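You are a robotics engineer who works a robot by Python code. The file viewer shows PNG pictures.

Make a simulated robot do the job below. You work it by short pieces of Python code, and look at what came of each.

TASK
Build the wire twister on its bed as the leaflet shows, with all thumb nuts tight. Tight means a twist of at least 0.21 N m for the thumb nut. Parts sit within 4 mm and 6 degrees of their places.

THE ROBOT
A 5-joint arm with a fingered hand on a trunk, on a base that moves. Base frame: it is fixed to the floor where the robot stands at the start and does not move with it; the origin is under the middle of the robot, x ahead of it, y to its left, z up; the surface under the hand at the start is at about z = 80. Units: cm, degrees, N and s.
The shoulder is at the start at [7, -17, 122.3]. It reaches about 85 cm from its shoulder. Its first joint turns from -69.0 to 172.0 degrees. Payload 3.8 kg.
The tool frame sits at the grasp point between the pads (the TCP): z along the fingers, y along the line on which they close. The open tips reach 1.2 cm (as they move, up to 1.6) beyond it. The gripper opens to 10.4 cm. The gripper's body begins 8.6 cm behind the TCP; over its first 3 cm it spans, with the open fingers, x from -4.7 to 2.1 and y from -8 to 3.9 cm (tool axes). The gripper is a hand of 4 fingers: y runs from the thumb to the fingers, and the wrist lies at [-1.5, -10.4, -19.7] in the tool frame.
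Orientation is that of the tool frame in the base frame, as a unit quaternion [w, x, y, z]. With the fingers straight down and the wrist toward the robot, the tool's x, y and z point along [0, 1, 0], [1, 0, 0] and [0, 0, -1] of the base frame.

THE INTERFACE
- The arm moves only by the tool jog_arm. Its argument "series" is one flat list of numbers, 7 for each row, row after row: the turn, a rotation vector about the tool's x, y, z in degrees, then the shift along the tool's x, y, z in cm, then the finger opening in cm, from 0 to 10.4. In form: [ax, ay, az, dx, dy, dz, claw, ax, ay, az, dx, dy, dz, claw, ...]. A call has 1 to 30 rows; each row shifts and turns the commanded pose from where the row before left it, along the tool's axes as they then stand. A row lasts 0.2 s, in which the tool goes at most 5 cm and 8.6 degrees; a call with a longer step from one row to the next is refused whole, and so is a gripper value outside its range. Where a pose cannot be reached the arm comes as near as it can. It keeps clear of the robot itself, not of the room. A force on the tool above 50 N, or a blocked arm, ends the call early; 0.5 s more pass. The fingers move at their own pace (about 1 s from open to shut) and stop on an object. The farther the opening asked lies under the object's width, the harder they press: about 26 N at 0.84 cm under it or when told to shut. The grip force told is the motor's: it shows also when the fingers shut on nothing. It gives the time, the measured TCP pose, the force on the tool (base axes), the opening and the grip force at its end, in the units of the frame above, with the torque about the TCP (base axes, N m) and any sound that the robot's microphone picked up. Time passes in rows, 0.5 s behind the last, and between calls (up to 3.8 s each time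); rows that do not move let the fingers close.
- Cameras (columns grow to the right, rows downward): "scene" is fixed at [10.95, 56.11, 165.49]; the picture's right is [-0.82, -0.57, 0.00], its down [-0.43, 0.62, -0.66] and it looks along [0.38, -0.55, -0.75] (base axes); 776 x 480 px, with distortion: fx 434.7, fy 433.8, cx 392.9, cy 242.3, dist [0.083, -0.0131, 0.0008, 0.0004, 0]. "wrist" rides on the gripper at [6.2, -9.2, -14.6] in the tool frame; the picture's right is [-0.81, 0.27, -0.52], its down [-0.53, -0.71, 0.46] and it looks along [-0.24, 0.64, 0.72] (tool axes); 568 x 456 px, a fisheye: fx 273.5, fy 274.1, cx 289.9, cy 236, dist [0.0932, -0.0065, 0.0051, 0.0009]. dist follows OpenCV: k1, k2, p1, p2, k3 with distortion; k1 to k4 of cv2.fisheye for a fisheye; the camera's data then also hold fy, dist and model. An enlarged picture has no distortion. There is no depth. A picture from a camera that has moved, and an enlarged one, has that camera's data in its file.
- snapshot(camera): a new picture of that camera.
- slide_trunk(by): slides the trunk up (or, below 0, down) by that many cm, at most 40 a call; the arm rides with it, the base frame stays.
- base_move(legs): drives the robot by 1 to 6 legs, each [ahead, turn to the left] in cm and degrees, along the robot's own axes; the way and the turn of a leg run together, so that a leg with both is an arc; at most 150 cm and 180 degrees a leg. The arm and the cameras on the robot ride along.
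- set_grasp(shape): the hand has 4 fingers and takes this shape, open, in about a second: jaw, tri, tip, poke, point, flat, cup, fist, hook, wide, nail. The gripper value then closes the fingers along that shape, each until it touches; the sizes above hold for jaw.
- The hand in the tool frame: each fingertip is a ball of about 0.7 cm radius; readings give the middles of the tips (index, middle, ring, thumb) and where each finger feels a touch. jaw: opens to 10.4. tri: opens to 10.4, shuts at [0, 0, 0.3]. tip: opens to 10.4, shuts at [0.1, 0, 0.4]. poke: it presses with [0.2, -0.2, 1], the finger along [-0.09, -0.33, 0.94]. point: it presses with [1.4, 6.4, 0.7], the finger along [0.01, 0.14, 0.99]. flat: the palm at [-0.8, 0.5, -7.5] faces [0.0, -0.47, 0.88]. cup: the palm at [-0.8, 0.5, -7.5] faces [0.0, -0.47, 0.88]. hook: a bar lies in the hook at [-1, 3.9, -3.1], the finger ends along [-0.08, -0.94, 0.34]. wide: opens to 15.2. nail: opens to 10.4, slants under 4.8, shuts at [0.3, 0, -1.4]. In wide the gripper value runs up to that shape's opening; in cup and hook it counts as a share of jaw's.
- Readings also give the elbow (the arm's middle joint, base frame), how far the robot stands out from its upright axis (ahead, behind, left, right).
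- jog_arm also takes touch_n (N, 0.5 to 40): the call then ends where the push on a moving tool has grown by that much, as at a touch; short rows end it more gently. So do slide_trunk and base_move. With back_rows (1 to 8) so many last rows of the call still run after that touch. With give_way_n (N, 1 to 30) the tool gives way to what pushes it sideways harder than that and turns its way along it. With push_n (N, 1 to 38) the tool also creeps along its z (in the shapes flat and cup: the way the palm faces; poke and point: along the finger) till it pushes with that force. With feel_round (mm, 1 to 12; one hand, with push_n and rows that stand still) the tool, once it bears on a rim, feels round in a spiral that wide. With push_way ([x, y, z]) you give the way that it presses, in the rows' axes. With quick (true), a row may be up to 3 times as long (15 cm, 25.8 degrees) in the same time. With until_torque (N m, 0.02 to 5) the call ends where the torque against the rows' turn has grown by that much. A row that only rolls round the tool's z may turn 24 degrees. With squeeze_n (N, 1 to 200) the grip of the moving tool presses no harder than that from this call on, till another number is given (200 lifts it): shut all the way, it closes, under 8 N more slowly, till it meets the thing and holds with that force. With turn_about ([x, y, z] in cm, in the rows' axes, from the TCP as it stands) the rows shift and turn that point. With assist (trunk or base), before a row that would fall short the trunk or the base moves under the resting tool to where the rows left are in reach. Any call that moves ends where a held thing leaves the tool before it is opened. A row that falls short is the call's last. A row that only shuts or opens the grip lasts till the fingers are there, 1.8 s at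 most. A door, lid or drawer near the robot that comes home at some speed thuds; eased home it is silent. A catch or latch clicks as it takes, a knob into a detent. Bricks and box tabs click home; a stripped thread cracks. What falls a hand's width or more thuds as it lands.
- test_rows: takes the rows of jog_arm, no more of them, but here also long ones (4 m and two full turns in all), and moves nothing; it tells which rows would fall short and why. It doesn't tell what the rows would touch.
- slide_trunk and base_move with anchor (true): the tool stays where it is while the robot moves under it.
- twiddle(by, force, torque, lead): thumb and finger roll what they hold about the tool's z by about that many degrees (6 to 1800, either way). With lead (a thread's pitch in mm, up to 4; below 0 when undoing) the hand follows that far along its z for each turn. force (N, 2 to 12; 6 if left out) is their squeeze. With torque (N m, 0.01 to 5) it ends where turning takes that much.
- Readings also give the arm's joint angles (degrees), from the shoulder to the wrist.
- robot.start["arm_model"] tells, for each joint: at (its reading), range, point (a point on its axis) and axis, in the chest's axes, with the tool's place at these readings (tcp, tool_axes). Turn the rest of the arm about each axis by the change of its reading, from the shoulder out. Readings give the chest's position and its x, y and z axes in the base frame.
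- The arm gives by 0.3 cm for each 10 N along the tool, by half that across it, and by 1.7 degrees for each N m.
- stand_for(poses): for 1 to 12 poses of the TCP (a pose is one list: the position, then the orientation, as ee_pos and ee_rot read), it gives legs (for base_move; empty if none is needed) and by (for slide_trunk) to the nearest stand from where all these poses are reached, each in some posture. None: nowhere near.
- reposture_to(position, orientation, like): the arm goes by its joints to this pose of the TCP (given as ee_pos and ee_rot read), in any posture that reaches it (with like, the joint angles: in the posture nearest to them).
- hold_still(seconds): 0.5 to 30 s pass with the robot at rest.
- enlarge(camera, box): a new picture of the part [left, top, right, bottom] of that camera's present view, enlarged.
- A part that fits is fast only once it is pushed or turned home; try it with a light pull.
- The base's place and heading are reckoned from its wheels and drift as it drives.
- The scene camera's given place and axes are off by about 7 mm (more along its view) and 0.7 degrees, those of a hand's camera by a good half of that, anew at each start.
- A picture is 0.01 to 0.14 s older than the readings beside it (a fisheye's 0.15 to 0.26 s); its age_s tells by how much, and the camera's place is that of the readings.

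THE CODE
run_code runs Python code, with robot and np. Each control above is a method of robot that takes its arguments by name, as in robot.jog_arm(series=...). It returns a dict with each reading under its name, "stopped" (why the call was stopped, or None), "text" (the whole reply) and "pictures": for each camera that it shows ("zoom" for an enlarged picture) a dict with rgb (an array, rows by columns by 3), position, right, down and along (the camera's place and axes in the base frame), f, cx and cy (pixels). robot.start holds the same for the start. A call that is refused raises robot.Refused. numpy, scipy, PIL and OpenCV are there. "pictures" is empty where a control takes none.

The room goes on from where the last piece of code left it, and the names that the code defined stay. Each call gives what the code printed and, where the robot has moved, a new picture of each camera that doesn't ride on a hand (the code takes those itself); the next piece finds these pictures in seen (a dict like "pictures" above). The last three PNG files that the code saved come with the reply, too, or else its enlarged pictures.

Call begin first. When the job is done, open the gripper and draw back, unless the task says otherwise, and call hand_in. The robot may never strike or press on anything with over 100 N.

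Request:
begin()

```text
The code runs in /workdir/runs/start0.
time_s: 0.0
ee_pos: [57.92, -14.92, 102.02]
ee_rot: [-0.004, 0.705, 0.709, 0.004]
wrist_force: [0.1, 0.0, -0.1]
torque: [0.01, 0.05, -0.01]
finger_gap: 10.35
grip_force: 0.0
shape: jaw
fingertips: [[0.58, 5.84, 0.33], [-1.1, 5.92, 0.42], [-2.74, 5.82, -0.05], [-0.06, -5.87, 0.26]]
joint angles: [40.5, -0.7, 0.0, 110.7, 0.0, -114.2, 0.1]
elbow: [31.13, -16.99, 98.4]
trunk travel left (down, up): [-67.5, 26.5]
robot x, y, heading: [0.36, 0.4, -0.1]
stands out: [65.6, 27.2, 30.9, 30.9]
chest position: [0.02, 0.03, 122.21]
chest axes: [[1.0, 0.0, -0.0001], [0.0, 1.0, 0.0001], [0.0001, -0.0001, 1.0]]
at 0 s; pictures: scene
```

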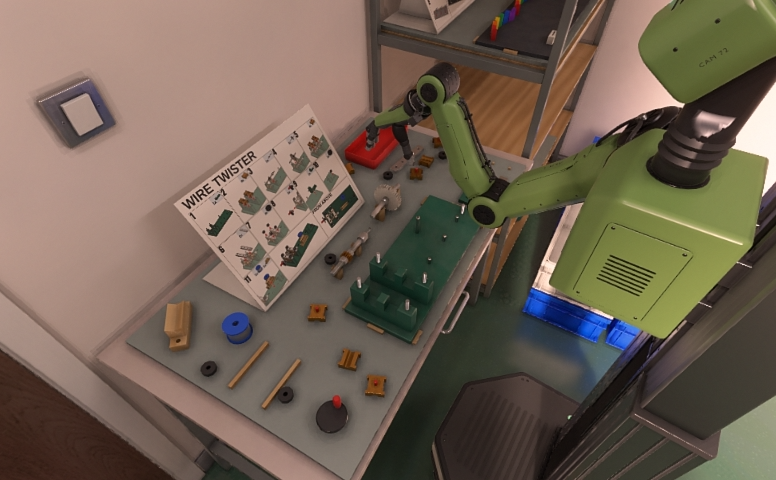

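```python
from PIL import Image
import json
print({k:(v if k!='pictures' else list(v)) for k,v in robot.start.items()})
def save(p,name):
    Image.fromarray(np.asarray(p['rgb']).astype(np.uint8)).save(name)
r=robot.enlarge(camera='scene',box=[165,95,375,320]); save(r['pictures']['zoom'],'a.png'); print(r['text'])
print({k:v for k,v in r['pictures']['zoom'].items() if k!='rgb'}, r['pictures']['zoom']['rgb'].shape)
r=robot.snapshot(camera='wrist'); save(r['pictures']['wrist'],'b.png');print(r['text'])
print({k:v for k,v in r['pictures']['wrist'].items() if k!='rgb'})
```

```text
{'stopped': None, 'text': 'time_s: 0.0\nee_pos: [57.92, -14.92, 102.02]\nee_rot: [-0.004, 0.705, 0.709, 0.004]\nwrist_force: [0.1, 0.0, -0.1]\ntorque: [0.01, 0.05, -0.01]\nfinger_gap: 10.35\ngrip_force: 0.0\nshape: jaw\nfingertips: [[0.58, 5.84, 0.33], [-1.1, 5.92, 0.42], [-2.74, 5.82, -0.05], [-0.06, -5.87, 0.26]]\njoint angles: [40.5, -0.7, 0.0, 110.7, 0.0, -114.2, 0.1]\nelbow: [31.13, -16.99, 98.4]\ntrunk travel left (down, up): [-67.5, 26.5]\nrobot x, y, heading: [0.36, 0.4, -0.1]\nstands out: [65.6, 27.2, 30.9, 30.9]\nchest position: [0.02, 0.03, 122.21]\nchest axes: [[1.0, 0.0, -0.0001], [0.0, 1.0, 0.0001], [0.0001, -0.0001, 1.0]]', 'time_s': 0.0, 'ee_pos': [57.92, -14.92, 102.02], 'ee_rot': [-0.004, 0.705, 0.709, 0.004], 'wrist_force': [0.1, 0.0, -0.1], 'torque': [0.01, 0.05, -0.01], 'finger_gap': 10.35, 'grip_force': 0.0, 'shape': 'jaw', 'fingertips': [[0.58, 5.84, 0.33], [-1.1, 5.92, 0.42], [-2.74, 5.82, -0.05], [-0.06, -5.87, 0.26]], 'joint angles': [40.5, -0.7, 0.0, 110.7, 0.0, -114.2, 0.1], 'elbow': [31.13, -16.99, 98.4], 'trunk travel left (down, up)': [-67.5, 26.5], 'robot x, y, heading': [0.36, 0.4, -0.1], 'stands out': [65.6, 27.2, 30.9, 30.9], 'chest position': [0.02, 0.03, 122.21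], 'chest axes': [[1.0, 0.0, -0.0001], [0.0, 1.0, 0.0001], [0.0001, -0.0001, 1.0]], 'pictures': ['scene', 'wrist'], 'arm_model': {'at': [40.54, -0.67, 0.0, 110.69, 0.0, -114.23, 0.07], 'range': [[-66.0, 170.0], [-23.0, 147.0], [0.0, 0.0], [2.0, 144.0], [0.0, 0.0], [-115.0, 115.0], [-172.0, 172.0]], 'point': [[6.99, -10.03, 0.01], [6.99, -16.94, 0.01], [13.61, -16.82, -7.73], [31.31, -16.55, -23.87], [38.28, -16.55, -17.34], [47.55, -16.63, -0.44], [50.86, -16.57, -4.84]], 'axis': [[0.0, -1.0, 0.0001], [-0.76, -0.0001, -0.65], [0.0, 0.0, 0.0], [0.0076, -0.9999, -0.0088], [0.0, 0.0, 0.0], [0.0076, -0.9999, -0.0088], [0.6019, 0.0116, -0.7985]], 'slides': [False, False, False, False, False, False, False], 'tcp': [57.99, -14.87, -20.15], 'tool_axes': [[-0.0067, 0.9999, 0.0095], [1.0, 0.0067, 0.0001], [0.0001, 0.0095, -1.0]]}}
2.15 times; it has an f, cx and cy of its own
{'position': array([ 10.95,  56.11, 165.49]), 'right': array([-0.8229, -0.5681,  0.    ]), 'down': array([-0.4255,  0.6163, -0.6626]), 'along': array([ 0.3764, -0.5453, -0.749 ]), 'f': 933.6, 'cx': 646.8, 'cy': 314.2, 'age_s': 0.113} (481, 776, 3)
taken
{'position': array([ 48.73,  -8.93, 116.81]), 'right': array([ 0.28  , -0.8146,  0.5081]), 'down': array([-0.7099, -0.532 , -0.4616]), 'along': array([ 0.6462, -0.2314, -0.7272]), 'f': 273.5, 'cx': 289.9, 'cy': 236.0, 'fy': 274.1, 'dist': array([ 0.0932, -0.0065,  0.0051,  0.0009]), 'model': 'fisheye', 'age_s': 0.171}
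at 0 s; pictures: a.png, b.png
```

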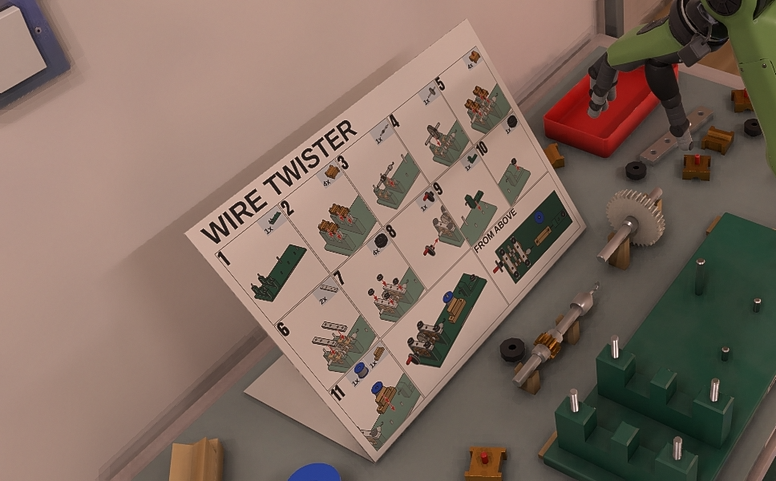

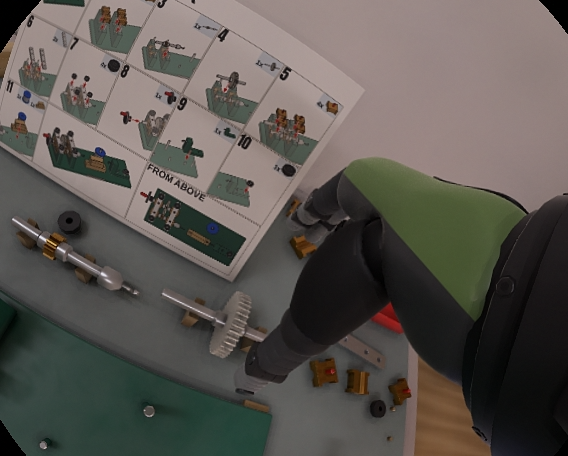

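```python
import cv2
def zoom(cam,box,name=None):
    r=robot.enlarge(camera=cam,box=[int(b) for b in box]); p=r['pictures']['zoom']
    if name: save(p,name)
    return p
zoom('wrist',[0,0,190,150],'a.png')
zoom('wrist',[130,10,350,190],'b.png')
zoom('wrist',[30,120,270,290],'c.png')
```

```text
at 0 s; pictures: a.png, b.png, c.png
```

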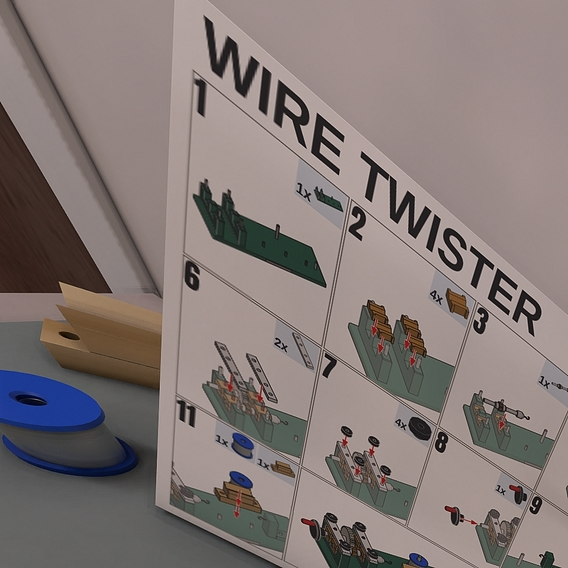

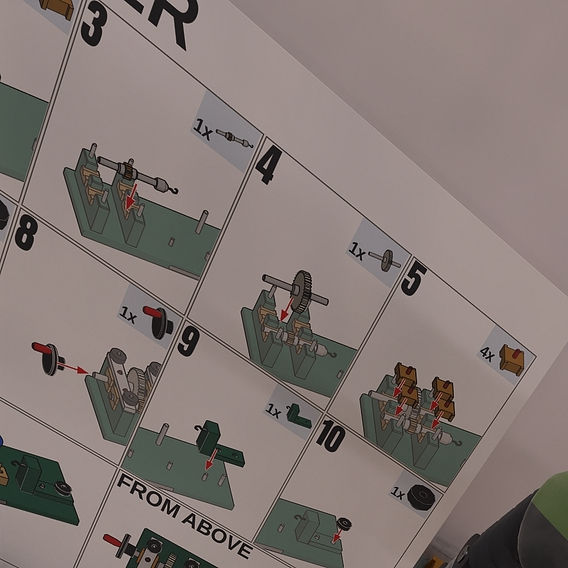

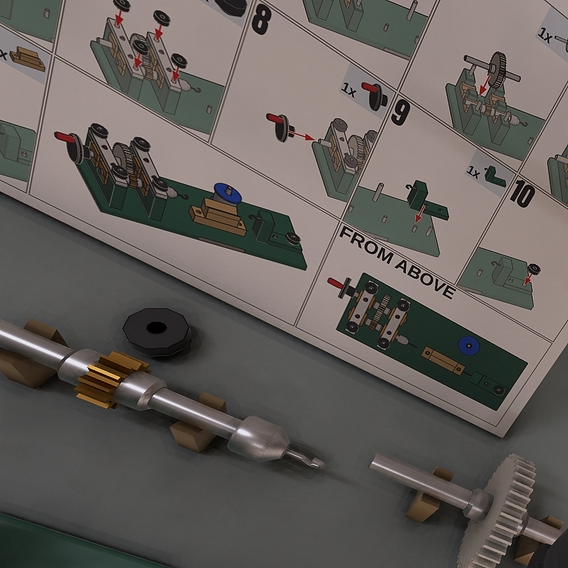

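```python
lib = r'''
import numpy as np, cv2
from PIL import Image
from scipy.spatial.transform import Rotation as Rot
np.set_printoptions(precision=3,suppress=True,linewidth=160)
def save(p,name):
    a=p['rgb'] if isinstance(p,dict) else p
    Image.fromarray(np.asarray(a).astype(np.uint8)).save(name)
def camR(p): return np.array([p['right'],p['down'],p['along']],float)
def proj(p,P):
    P=np.atleast_2d(np.asarray(P,float)); c=(P-np.asarray(p['position']))@camR(p).T
    fx=p['f']; fy=p.get('fy',fx)
    if p.get('model')=='fisheye':
        r=np.hypot(c[:,0],c[:,1])+1e-12; th=np.arctan2(r,c[:,2]); k=p['dist']
        td=th*(1+k[0]*th**2+k[1]*th**4+k[2]*th**6+k[3]*th**8)
        x=c[:,0]/r*td; y=c[:,1]/r*td
    else:
        z=np.where(c[:,2]>1e-6,c[:,2],1e-6)
        x=c[:,0]/z; y=c[:,1]/z
        if p.get('dist') is not None:
            k=p['dist']; r2=x*x+y*y; s=1+k[0]*r2+k[1]*r2*r2+k[4]*r2**3
            x,y=x*s+2*k[2]*x*y+k[3]*(r2+2*x*x), y*s+k[2]*(r2+2*y*y)+2*k[3]*x*y
    return np.stack([fx*x+p['cx'],fy*y+p['cy']],1)
def ray(p,uv):
    fx=p['f']; fy=p.get('fy',fx)
    x=(uv[0]-p['cx'])/fx; y=(uv[1]-p['cy'])/fy
    if p.get('model')=='fisheye':
        td=np.hypot(x,y)+1e-12; th=td; k=p['dist']
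        for i in range(30): th=td/(1+k[0]*th**2+k[1]*th**4+k[2]*th**6+k[3]*th**8)
        c=np.array([x/td*np.sin(th),y/td*np.sin(th),np.cos(th)])
    else:
        if p.get('dist') is not None:
            k=p['dist']; x0,y0=x,y
            for i in range(30):
                r2=x*x+y*y; s=1+k[0]*r2+k[1]*r2*r2+k[4]*r2**3
                x,y=(x0-2*k[2]*x*y-k[3]*(r2+2*x*x))/s,(y0-k[2]*(r2+2*y*y)-2*k[3]*x*y)/s
        c=np.array([x,y,1.])
    d=np.linalg.solve(camR(p),c); return np.asarray(p['position'],float),d/np.linalg.norm(d)
def onz(p,uv,z):
    o,d=ray(p,uv); return o+d*(z-o[2])/d[2]
def tri(*obs):
    A=np.zeros((3,3)); b=np.zeros(3); rs=[]
    for p,uv in obs:
        o,d=ray(p,uv); M=np.eye(3)-np.outer(d,d); A+=M; b+=M@o; rs.append((o,M))
    P=np.linalg.solve(A,b); return P,np.array([np.linalg.norm(M@(P-o)) for o,M in rs])
def planeview(p,O,U,V,w,h,s):
    # O top-left, U right unit, V down unit, w,h cm, s px/cm
    W,H=int(w*s),int(h*s); u,v=np.meshgrid(np.arange(W)/s,np.arange(H)/s)
    P=np.asarray(O)+u.reshape(-1,1)*np.asarray(U)+v.reshape(-1,1)*np.asarray(V)
    q=proj(p,P).astype(np.float32)
    return cv2.remap(np.asarray(p['rgb']).astype(np.uint8),q[:,0].reshape(H,W),q[:,1].reshape(H,W),cv2.INTER_CUBIC)
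def gain(im,g=1.0,gam=0.75):
    return (np.clip((np.asarray(im)/255.)**gam*g,0,1)*255).astype(np.uint8)
'''
open('lib.py','w').write(lib); exec(lib)
S0=robot.start['pictures']['scene']; W0=robot.snapshot(camera='wrist')['pictures']['wrist']
print({k:v for k,v in S0.items() if k!='rgb'})
TR,e=tri((S0,(308,104)),(W0,(364,89))); print(TR,e)
BR,e=tri((S0,(364,202)),(W0,(232,281))); print(BR,e)
BL=onz(S0,(266,311),BR[2]); print(BL)
TL=BL+TR-BR; print(TL,proj(S0,TL))
U=(BR-BL)/np.linalg.norm(BR-BL); V=(BR-TR)/np.linalg.norm(BR-TR); LW=np.linalg.norm(BR-BL); LH=np.linalg.norm(BR-TR); print(LW,LH,U@V)
save(planeview(W0,TL-U*2-V*2,U,V,LW+4,LH+4,25),'a.png')
```

```text
{'position': array([ 10.95,  56.11, 165.49]), 'right': array([-0.823, -0.568,  0.   ]), 'down': array([-0.425,  0.616, -0.663]), 'along': array([ 0.376, -0.545, -0.749]), 'f': 434.7, 'cx': 392.9, 'cy': 242.3, 'fy': 433.8, 'dist': array([ 0.083, -0.013,  0.001,  0.   ,  0.   ]), 'model': 'radial', 'age_s': 0.113}
[ 84.771 -13.607 106.645] [0.689 0.689]
[ 69.016 -14.755  79.112] [0.919 0.919]
[66.435 27.331 79.112]
[ 82.19   28.479 106.645] [[171.505 199.398]]
42.16499706059047 31.743422534593794 0.005705931340229203
at 0 s; pictures: a.png
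```

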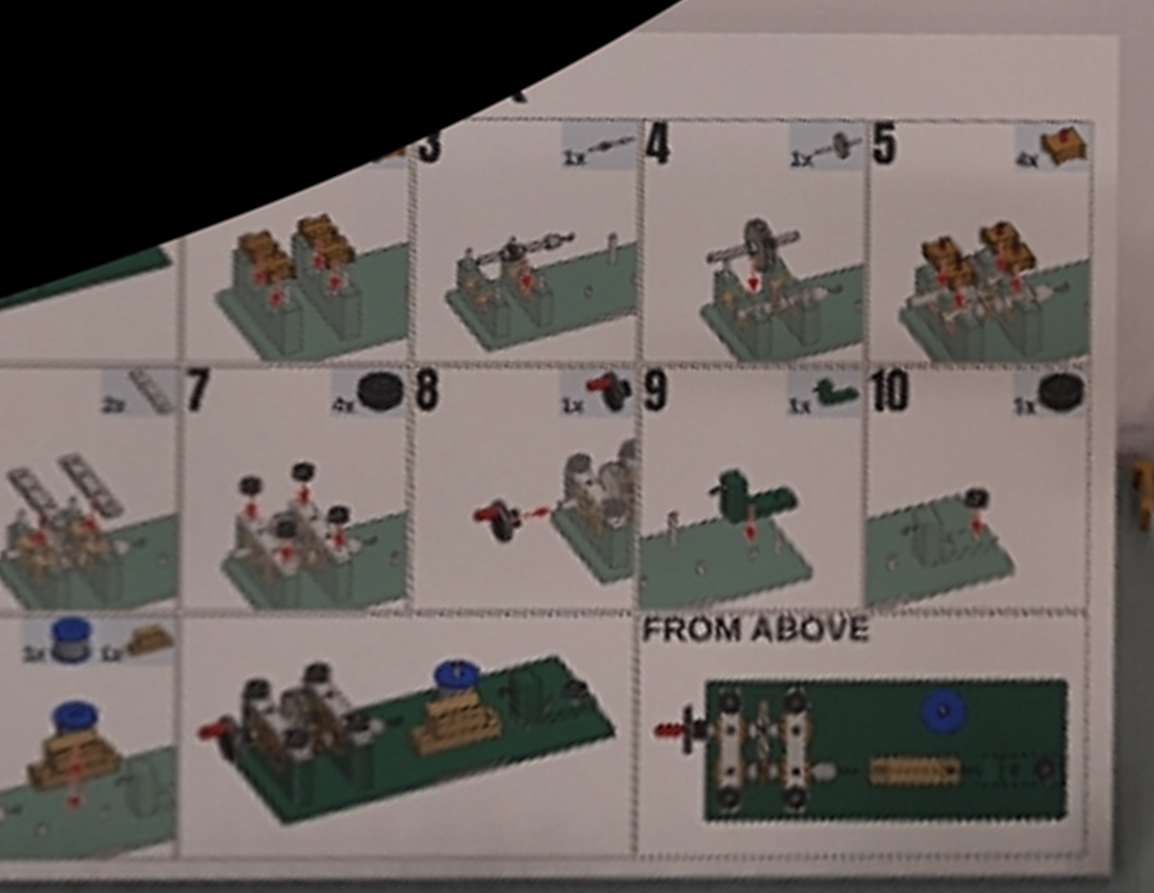

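```python
def zoomat(cam,p,P,half):
    q=proj(p,P)[0]; 
    Hh,Ww=p['rgb'].shape[:2]
    b=[q[0]-half,q[1]-half,q[0]+half,q[1]+half]
    b=[max(0,b[0]),max(0,b[1]),min(Ww,b[2]),min(Hh,b[3])]
    return zoom(cam,b)
def panel(x0,y0,x1,y1,s=70,cam='wrist',p=None):
    p=W0 if p is None else p
    O=TL-U*2-V*2+U*x0/25+V*y0/25; w=(x1-x0)/25; h=(y1-y0)/25
    C=proj(p,[O,O+U*w,O+V*h,O+U*w+V*h]); Hh,Ww=p['rgb'].shape[:2]
    b=[max(0,C[:,0].min()),max(0,C[:,1].min()),min(Ww,C[:,0].max()),min(Hh,C[:,1].max())]
    z=zoom(cam,b)
    return gain(planeview(z,O,U,V,w,h,s),1.15)
a=[panel(180+228*i,120,180+228*(i+1),365) for i in range(4)]
save(np.vstack([np.hstack(a[:2]),np.hstack(a[2:])]),'a.png')
a=[panel(-48+228*i,365,-48+228*(i+1),610) for i in range(5)]
save(np.vstack([np.hstack(a[:2]),np.hstack(a[2:4])]),'b.png')
a=[panel(180,610,636,860),panel(636,610,1092,860)]
save(np.vstack(a),'c.png')
```

```text
at 0 s; pictures: a.png, b.png, c.png
```

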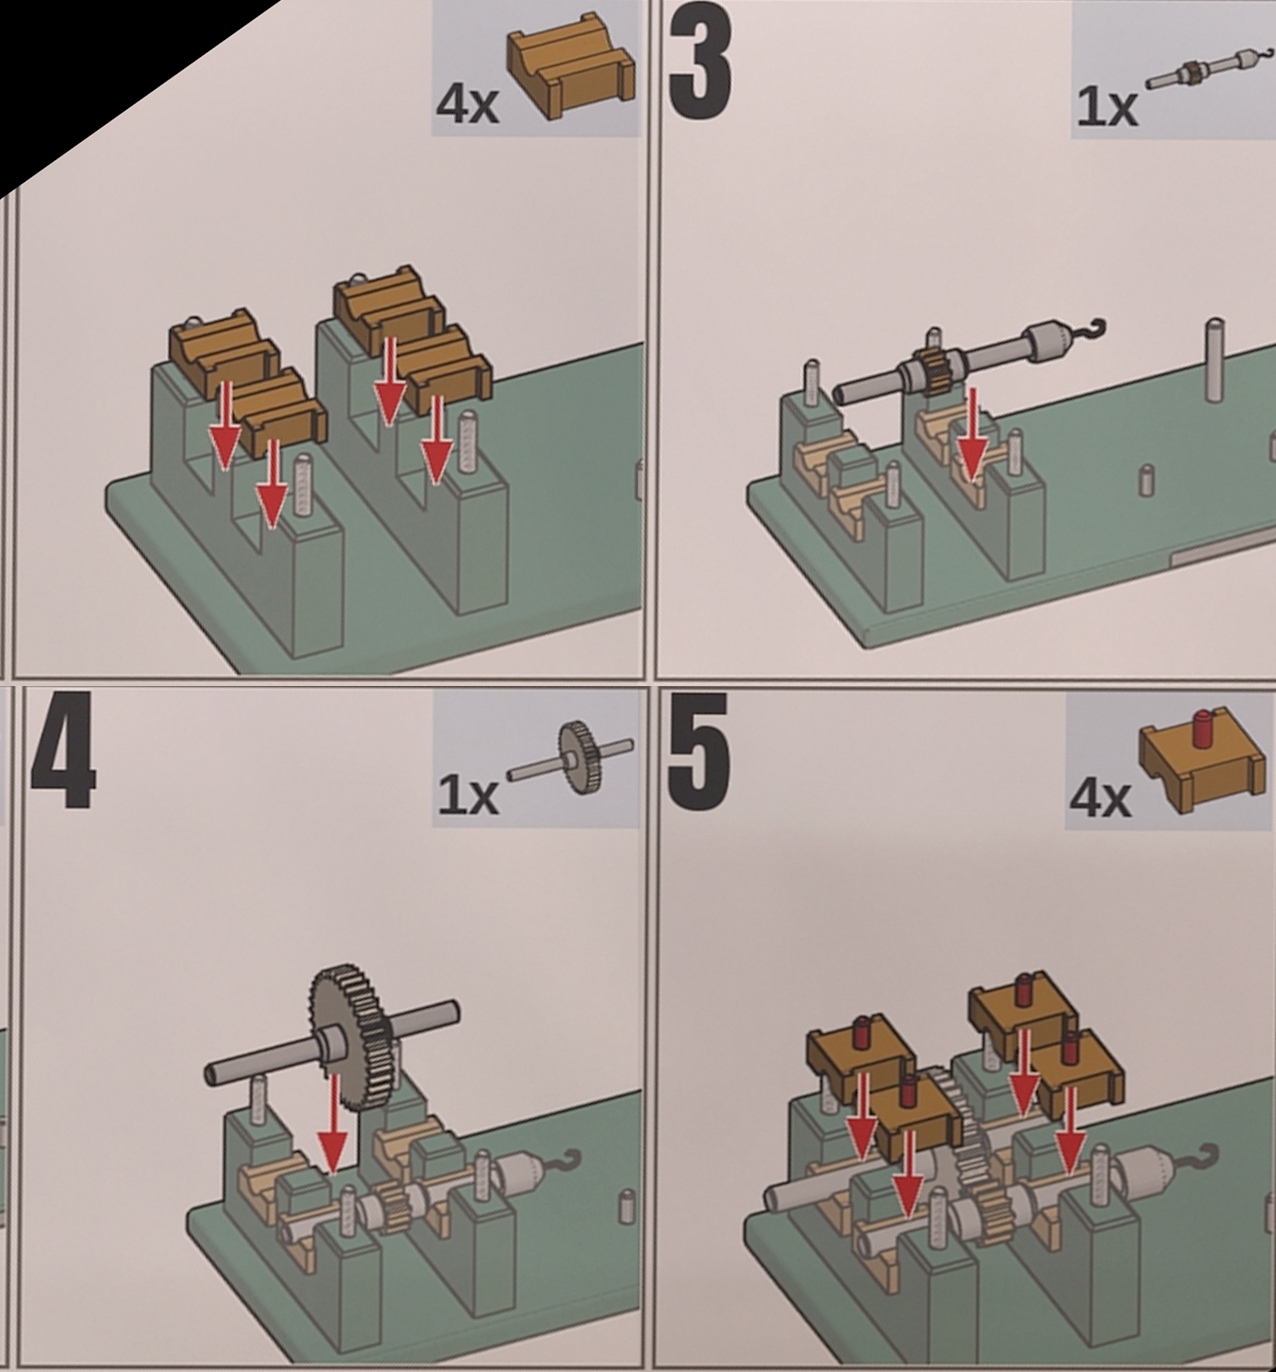

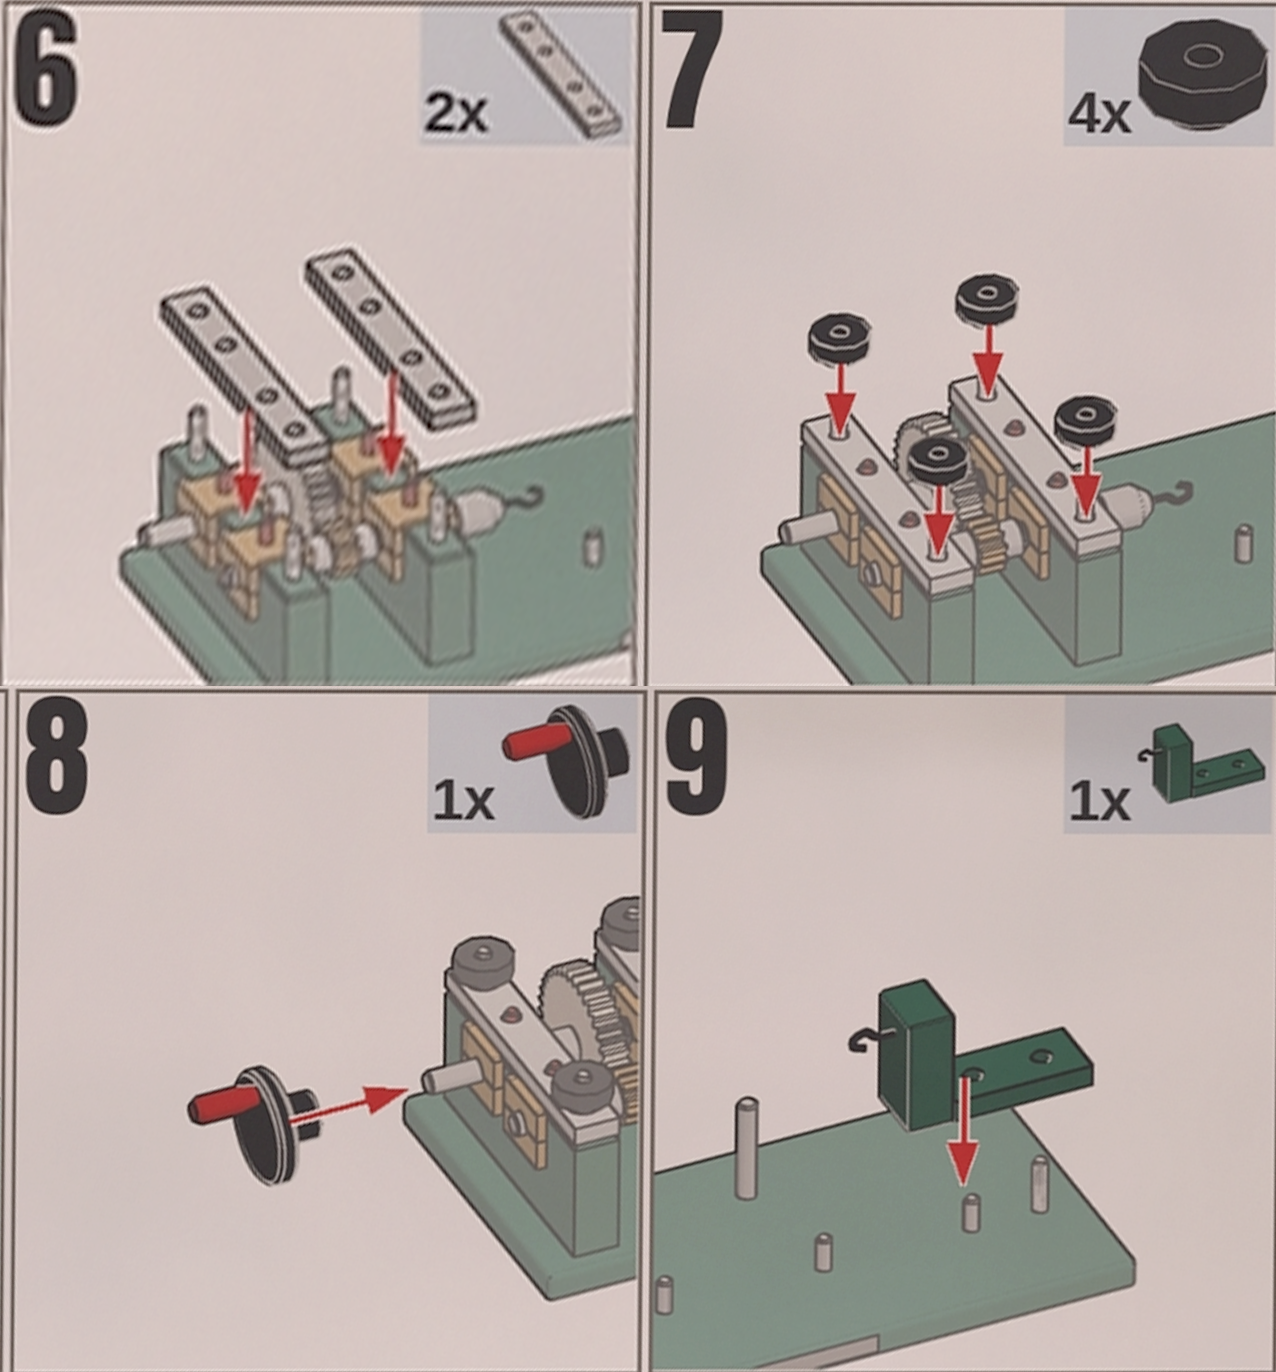

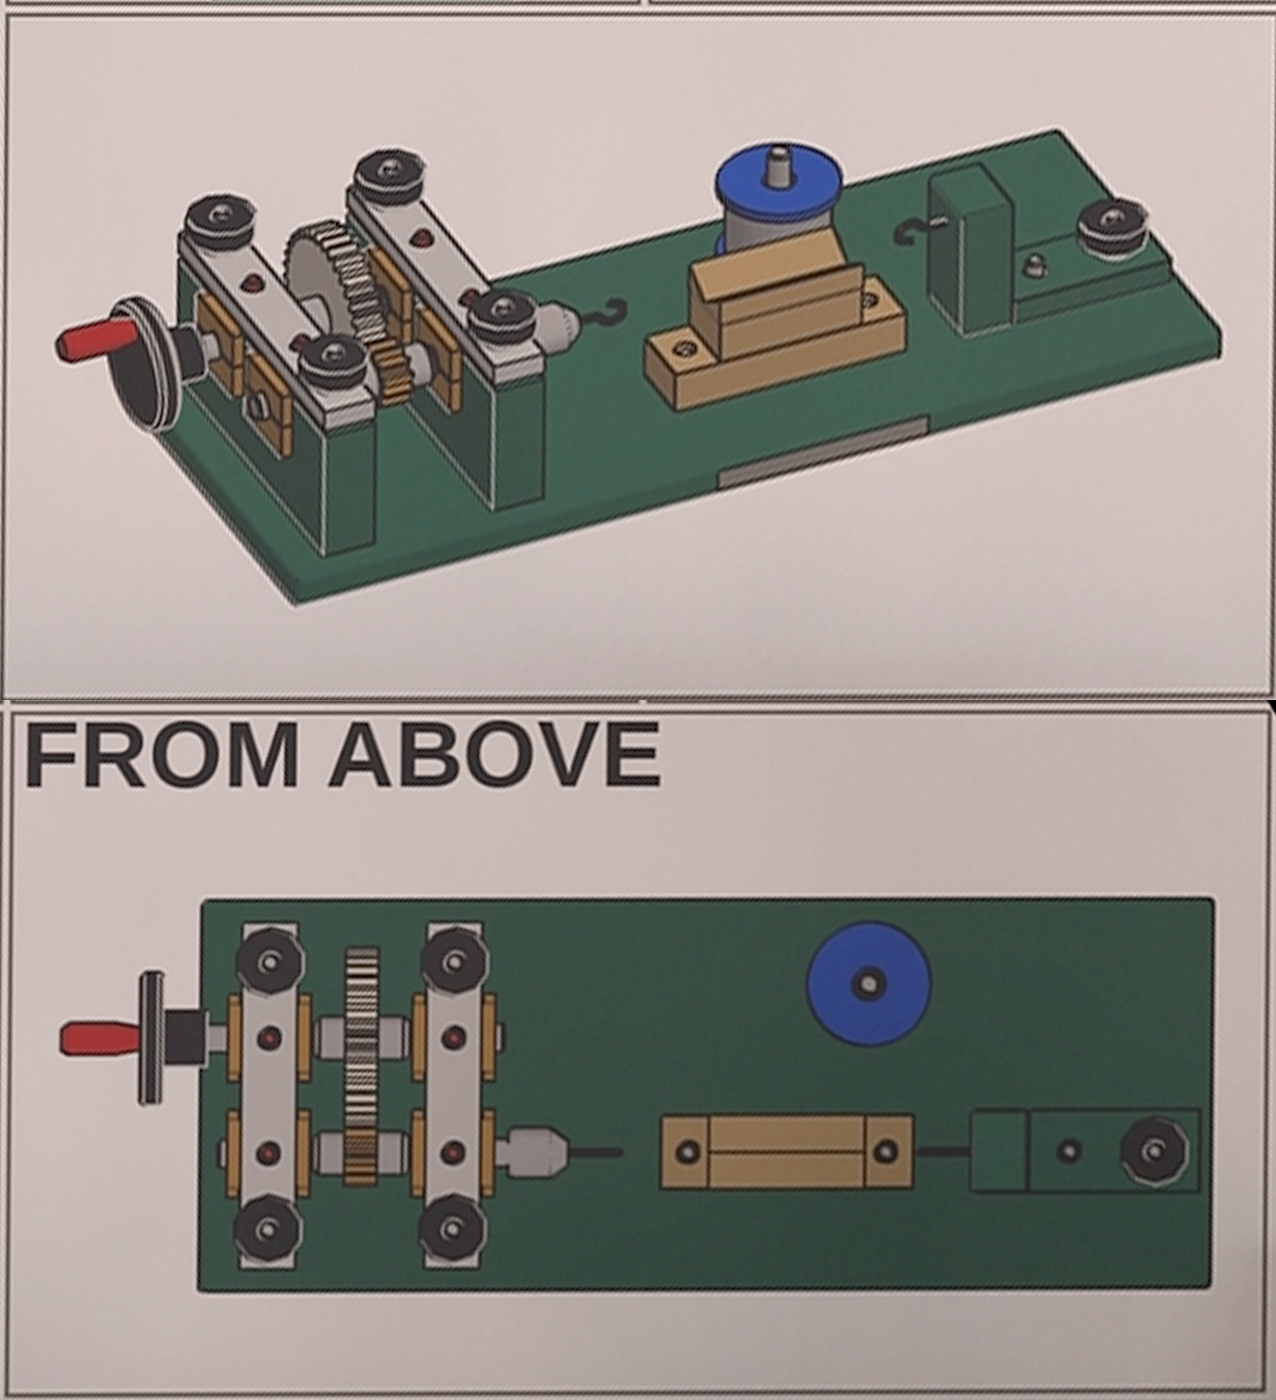

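```python
a=[panel(-48+228*4,365,-48+228*5,610),panel(-48,610,180,860)[:686]]
save(np.hstack([a[0][:686],a[1]]),'a.png')
z1=zoom('scene',[140,270,420,450]);z2=zoom('scene',[320,110,520,250]);z3=zoom('scene',[310,200,500,350])
save(gain(np.vstack([z1['rgb'],z3['rgb']])),'b.png'); save(gain(z2['rgb']),'c.png')
```

```text
at 0 s; pictures: a.png, b.png, c.png
```

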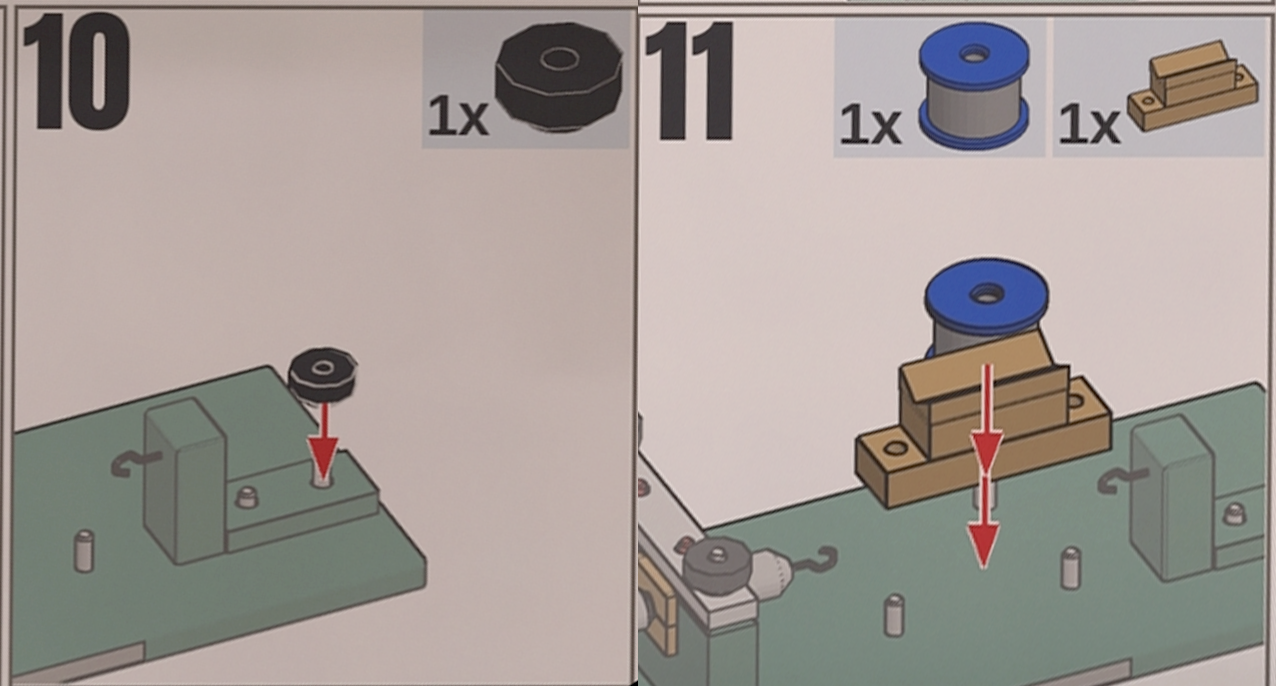

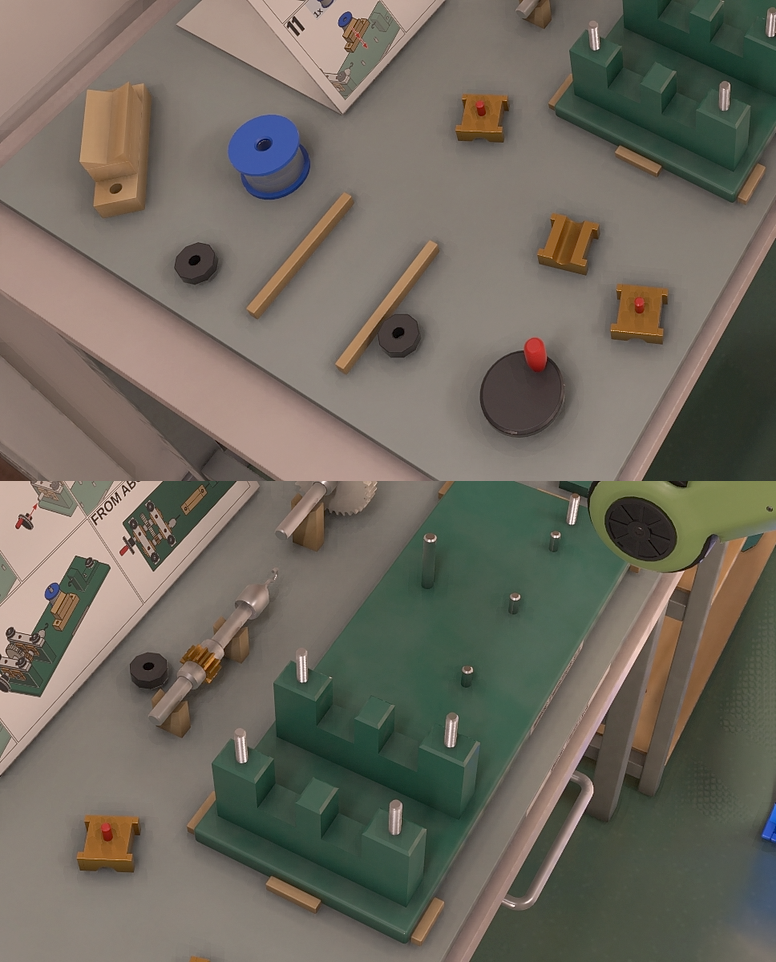

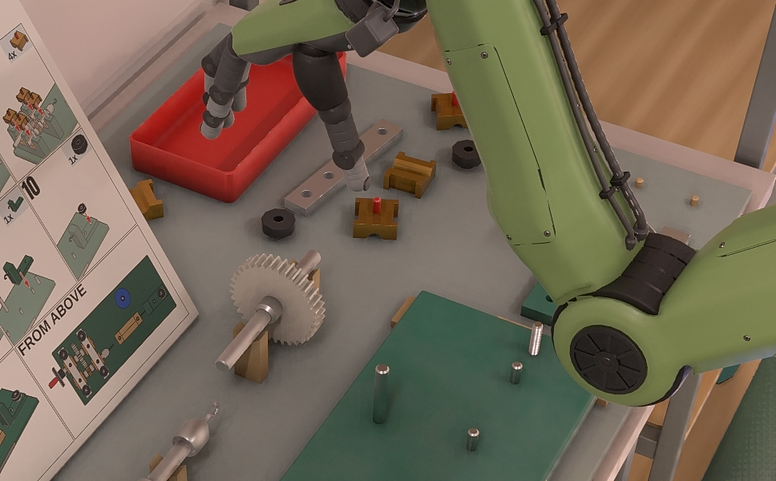

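```python
lib2=r'''
def topview(p,x0,x1,y0,y1,z,s,grid=None,g=1.0):
    # picture: up = +x, left = +y
    im=gain(planeview(p,[x1,y1,z],[0,-1,0],[-1,0,0],y1-y0,x1-x0,s),g)
    if grid:
        for x in np.arange(np.ceil(x0/grid)*grid,x1,grid):
            v=int(round((x1-x)*s)); cv2.line(im,(0,v),(12,v),(255,255,0),1); cv2.putText(im,'%g'%x,(14,v+4),0,0.45,(255,255,0),1)
            for y in np.arange(np.ceil(y0/grid)*grid,y1,grid):
                u=int(round((y1-y)*s)); cv2.drawMarker(im,(u,v),(0,255,255),cv2.MARKER_CROSS,5,1)
        for y in np.arange(np.ceil(y0/grid)*grid,y1,grid):
            u=int(round((y1-y)*s)); cv2.line(im,(u,0),(u,12),(255,255,0),1); cv2.putText(im,'%g'%y,(u-10,26),0,0.45,(255,255,0),1)
    return im
AM=robot.start['arm_model']
JI=[0,1,3,5,6]
QLO=np.array([AM['range'][i][0] for i in JI]); QHI=np.array([AM['range'][i][1] for i in JI]); Q0=np.array([AM['at'][i] for i in JI])
AXS=[np.array(AM['axis'][i])/np.linalg.norm(AM['axis'][i]) for i in JI]; PTS=[np.array(AM['point'][i]) for i in JI]
def rod(a,t):
    K=np.array([[0,-a[2],a[1]],[a[2],0,-a[0]],[-a[1],a[0],0]]); return np.eye(3)+np.sin(t)*K+(1-np.cos(t))*K@K
def fk(q,full=False):
    R=np.eye(3); t=np.zeros(3); pts=[]; axs=[]
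    for i in range(5):
        pts.append(R@PTS[i]+t); axs.append(R@AXS[i])
        Ri=rod(AXS[i],np.radians(q[i]-Q0[i])); t=t+R@(PTS[i]-Ri@PTS[i]); R=R@Ri
    P=R@np.array(AM['tcp'])+t; Rt=R@np.array(AM['tool_axes']).T
    return (P,Rt,pts,axs) if full else (P,Rt)
def q2R(q): return Rot.from_quat([q[1],q[2],q[3],q[0]]).as_matrix()
def R2q(R):
    q=Rot.from_matrix(R).as_quat(); return [q[3],q[0],q[1],q[2]]
def Rz(d): return rod([0,0,1],np.radians(d))
def Ry(d): return rod([0,1,0],np.radians(d))
def Rx(d): return rod([1,0,0],np.radians(d))
RD=np.array([[0,1,0],[1,0,0],[0,0,-1.]]).T
def Rdown(yaw): return Rz(yaw)@RD
'''
open('lib2.py','w').write(lib2); exec(lib2)
save(topview(S0,20,95,-55,70,80,10,grid=10),'a.png')
from scipy.optimize import least_squares
def ik_yaw(P,zc,y0=0):
    # vertical tool, free yaw ; P in chest-floor frame
    def f(x):
        p,R=fk(x[:5]); return np.r_[p+[0,0,zc]-P,Rot.from_matrix(R@Rdown(x[5]).T).as_rotvec()*30]
    s=least_squares(f,np.r_[np.clip(Q0,QLO+1,QHI-1),y0],bounds=(np.r_[QLO,-180],np.r_[QHI,180]))
    return s.x,np.linalg.norm(s.fun)
for P in [(45,-17,83),(45,-5,83),(45,10,83),(45,-35,83),(60,-17,83),(60,10,83),(60,-35,83)]:
    for zc in [100,110,122,135]:
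        x,e=ik_yaw(np.array(P),zc); print(P,zc,x.round(0),round(e,2))
```

```text
(45, -17, 83) 100 [  21.    3.  140. -115.    4.   -3.] 7.72
(45, -17, 83) 110 [  15.    3.  138. -115.    4.   -4.] 0.82
(45, -17, 83) 122 [  0.   3. 127. -90.   4.  -4.] 0.0
(45, -17, 83) 135 [ -7.   2. 106. -63.   4.  -3.] 0.0
(45, -5, 83) 100 [  23.  -18.  135. -115.  -23.   23.] 7.54
(45, -5, 83) 110 [  17.  -18.  132. -115.  -29.   29.] 0.97
(45, -5, 83) 122 [  2. -17. 123. -91. -29.  25.] 0.0
(45, -5, 83) 135 [ -5. -14. 103. -63. -23.  18.] 0.0
(45, 10, 83) 100 [  35.  -23.  115. -115.  -23.   32.] 12.59
(45, 10, 83) 110 [  25.  -23.  115. -115.  -32.   39.] 10.54
(45, 10, 83) 122 [ 13. -23. 103. -92. -38.  39.] 8.84
(45, 10, 83) 135 [  5. -23.  84. -63. -40.  37.] 5.13
(45, -35, 83) 100 [  22.   31.  130. -115.   40.  -42.] 8.33
(45, -35, 83) 110 [  14.   31.  127. -115.   50.  -50.] 2.44
(45, -35, 83) 122 [  2.  29. 118. -96.  54. -48.] 0.0
(45, -35, 83) 135 [ -5.  24.  99. -64.  43. -34.] 0.0
(60, -17, 83) 100 [  47.    2.  106. -115.    2.   -3.] 0.22
(60, -17, 83) 110 [  34.    2.  104. -101.    3.   -3.] 0.0
(60, -17, 83) 122 [ 23.   2.  95. -81.   3.  -3.] 0.0
(60, -17, 83) 135 [ 19.   1.  74. -57.   2.  -2.] 0.0
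(60, 10, 83) 100 [  54.  -23.   82. -105.  -20.   36.] 4.29
(60, 10, 83) 110 [ 43. -23.  81. -93. -27.  39.] 3.6
(60, 10, 83) 122 [ 33. -23.  72. -75. -33.  40.] 1.56
(60, 10, 83) 135 [ 31. -21.  50. -49. -31.  36.] 0.0
(60, -35, 83) 100 [  48.   23.   97. -113.   25.  -38.] 0.0
(60, -35, 83) 110 [  36.   22.   96. -101.   30.  -38.] 0.0
(60, -35, 83) 122 [ 25.  20.  87. -81.  31. -35.] 0.0
(60, -35, 83) 135 [ 23.  17.  65. -55.  27. -29.] 0.0
at 0 s; pictures: a.png
```

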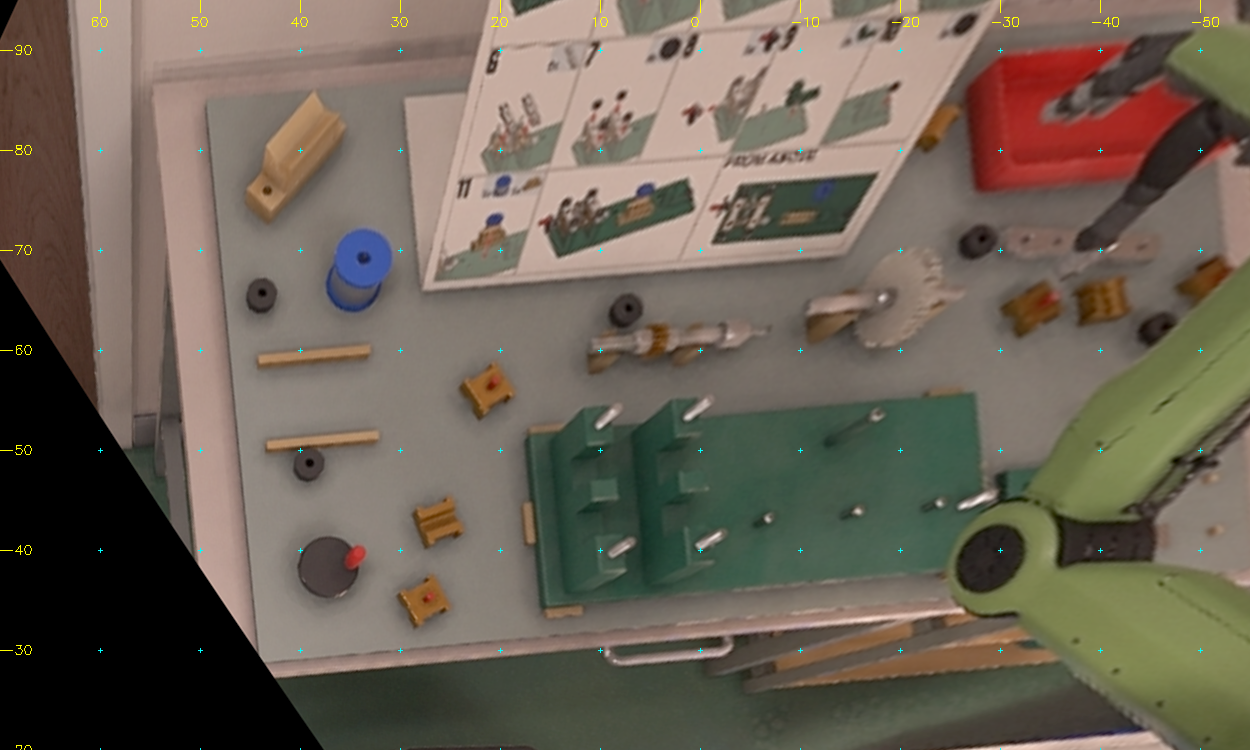

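```python
import time
print(robot.test_rows(series=[0,0,10,0,0,0,10])['text'])
print(robot.test_rows(series=[0,0,0,5,0,0,10])['text'])
print(robot.test_rows(series=[0,0,3,0,0,0,10])['text'])
for yaw in [-86,94,4,184]:
    r=robot.stand_for(poses=[[42,12,87]+R2q(Rdown(yaw))]); print(yaw,r)
save(topview(S0,-60,100,-120,80,0,5,grid=20),'a.png')
save(gain(zoom('scene',[380,200,776,480])['rgb'],1.1,0.6),'b.png')
```

```text
would fall short: row 1 (row 1: joint 4 at its end (1 is at the shoulder); short by 0.1 cm and 9.0 degrees; no clear posture reaches the last pose from here; with assist the robot looks for a place from which the rows are in reach)
fingertips at the last pose, as now bent (base frame): [[63.8, -15.3, 101.8], [63.6, -16.9, 101.7], [63.3, -18.6, 102.1], [52.2, -13.9, 101.9]]
would fall short: row 1 (row 1: joint 4 at its end (1 is at the shoulder); short by 4.7 cm and 0.0 degrees; no clear posture reaches the last pose from here; with assist the robot looks for a place from which the rows are in reach)
fingertips at the last pose, as now bent (base frame): [[63.8, -9.2, 101.9], [63.9, -10.9, 101.7], [63.9, -12.6, 102.1], [52.1, -9.9, 101.9]]
every row is in reach
fingertips at the last pose, as now bent (base frame): [[63.8, -14.5, 101.8], [63.8, -16.2, 101.7], [63.8, -17.9, 102.1], [52.1, -14.6, 101.9]]
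-86 {'stopped': None, 'text': 'legs: None\nby: None', 'legs': None, 'by': None, 'pictures': {}}
94 {'stopped': None, 'text': 'legs: None\nby: None', 'legs': None, 'by': None, 'pictures': {}}
4 {'stopped': None, 'text': 'legs: None\nby: None', 'legs': None, 'by': None, 'pictures': {}}
184 {'stopped': None, 'text': 'legs: None\nby: None', 'legs': None, 'by': None, 'pictures': {}}
at 0 s; pictures: scene, a.png, b.png
```

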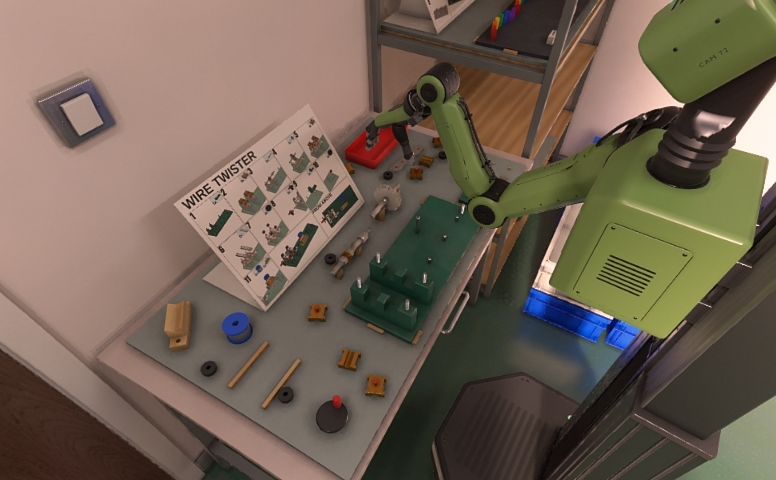

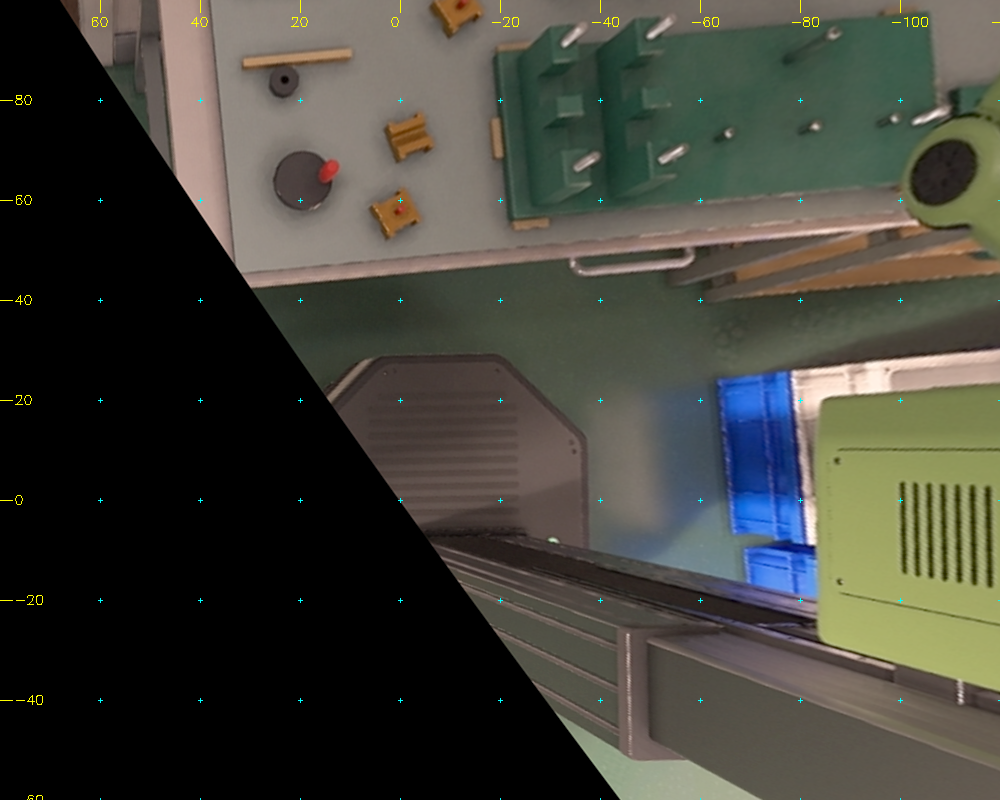

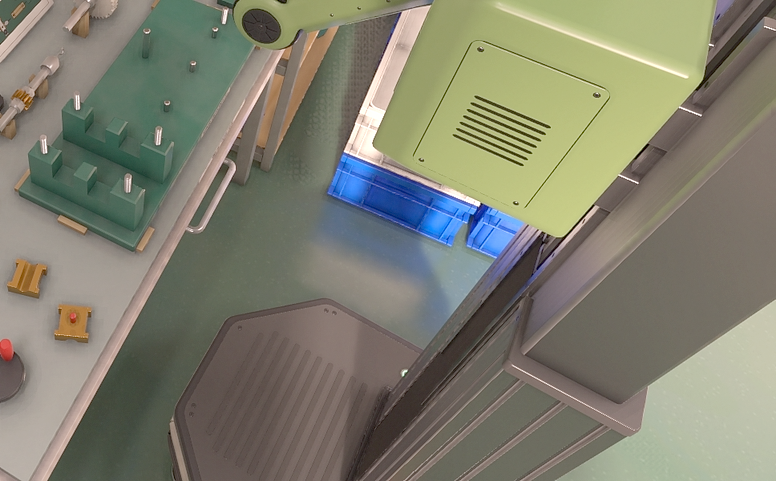

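```python
def brief(r):
    return {k:r[k] for k in ['stopped','time_s','ee_pos','ee_rot','wrist_force','torque','finger_gap','grip_force','fingertips','joint angles','chest position'] if k in r}
ims=[];imw=[]
for sh in ['tri','tip','nail']:
    r=robot.set_grasp(shape=sh); print(sh,r['fingertips'])
    for g in [4.5,3,1.5,0]:
        r=robot.jog_arm(series=[0,0,0,0,0,0,g]*3); print(g,r['finger_gap'],r['fingertips'])
        if g==3:
            ims.append(gain(zoom('scene',[350,70,480,170])['rgb'])[:,100:676][::1]); imw.append(gain(robot.snapshot(camera='wrist')['pictures']['wrist']['rgb']))
print(r['text']); print(list(r['pictures']))
save(np.hstack(ims),'a.png'); save(np.hstack(imw),'b.png')
```

```text
tri [[0.83, 5.75, 0.35], [-0.94, 5.97, 0.38], [-2.49, -0.72, -4.98], [-0.06, -5.87, 0.26]]
4.5 4.53 [[0.76, 2.89, 0.41], [-0.95, 2.99, 0.42], [-2.6, -0.7, -5.53], [0.01, -3.04, 0.26]]
3 3.06 [[0.94, 2.17, 0.46], [-0.86, 2.21, 0.37], [-2.6, -0.7, -5.53], [-0.03, -2.32, 0.28]]
1.5 1.52 [[0.9, 1.42, 0.38], [-0.92, 1.44, 0.36], [-2.6, -0.7, -5.53], [-0.01, -1.36, 0.3]]
0 0.02 [[0.6, 0.65, 0.38], [-0.86, 0.02, 0.36], [-2.46, -0.67, -6.17], [-0.03, 0.02, 0.14]]
tip [[0.13, 5.62, 0.31], [-0.95, -0.55, -4.48], [-2.52, -0.68, -5.67], [0.07, -5.14, 0.39]]
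4.5 4.52 [[0.02, 2.97, 0.36], [-0.9, -0.44, -4.72], [-2.5, -0.72, -5.45], [0.02, -3.02, 0.27]]
3 3.18 [[0.09, 2.07, 0.4], [-0.9, -0.44, -4.72], [-2.5, -0.72, -5.45], [0.03, -2.33, 0.31]]
1.5 1.42 [[0.15, 1.31, 0.35], [-0.9, -0.44, -4.72], [-2.5, -0.72, -5.45], [0.01, -1.52, 0.28]]
0 0.0 [[0.22, 0.42, 0.45], [-0.93, -0.43, -5.39], [-2.45, -0.62, -6.15], [-0.29, -0.17, 0.16]]
nail [[-0.15, 5.4, 0.38], [-0.95, -0.35, -4.81], [-2.46, -0.6, -5.61], [0.06, -5.43, 0.3]]
4.5 4.38 [[0.07, 2.85, -1.38], [-1.0, -0.47, -4.73], [-2.46, -0.6, -5.61], [0.15, -2.98, -1.53]]
3 2.92 [[0.23, 2.22, -1.26], [-1.0, -0.47, -4.73], [-2.5, -0.74, -5.51], [0.17, -2.36, -1.5]]
1.5 1.54 [[0.3, 1.46, -1.36], [-1.0, -0.47, -4.73], [-2.5, -0.74, -5.51], [0.3, -1.65, -1.5]]
0 0.01 [[0.43, 0.31, -1.41], [-0.92, -0.42, -5.12], [-2.44, -0.71, -5.89], [0.16, -0.57, -1.7]]
time_s: 22.4
ee_pos: [57.92, -14.92, 102.02]
ee_rot: [-0.004, 0.705, 0.709, 0.004]
wrist_force: [-0.9, -0.3, -1.0]
mean force: [-0.09, -0.11, 0.11]
torque: [0.0, -0.01, -0.04]
finger_gap: 0.01
grip_force: 25.9
shape: nail
fingertips: [[0.43, 0.31, -1.41], [-0.92, -0.42, -5.12], [-2.44, -0.71, -5.89], [0.16, -0.57, -1.7]]
joint angles: [40.5, -0.7, 0.0, 110.7, 0.0, -114.2, 0.1]
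elbow: [31.13, -16.99, 98.4]
joints allow a turn about the tool's z of: [0.0, 0.0]
trunk travel left (down, up): [-67.5, 26.5]
robot x, y, heading: [0.36, 0.4, -0.1]
stands out: [62.8, 27.2, 30.9, 30.9]
chest position: [0.02, 0.02, 122.21]
chest axes: [[1.0, 0.0, -0.0001], [0.0, 1.0, 0.0001], [0.0001, -0.0001, 1.0]]
[]
at 23 s; pictures: scene, a.png, b.png
```

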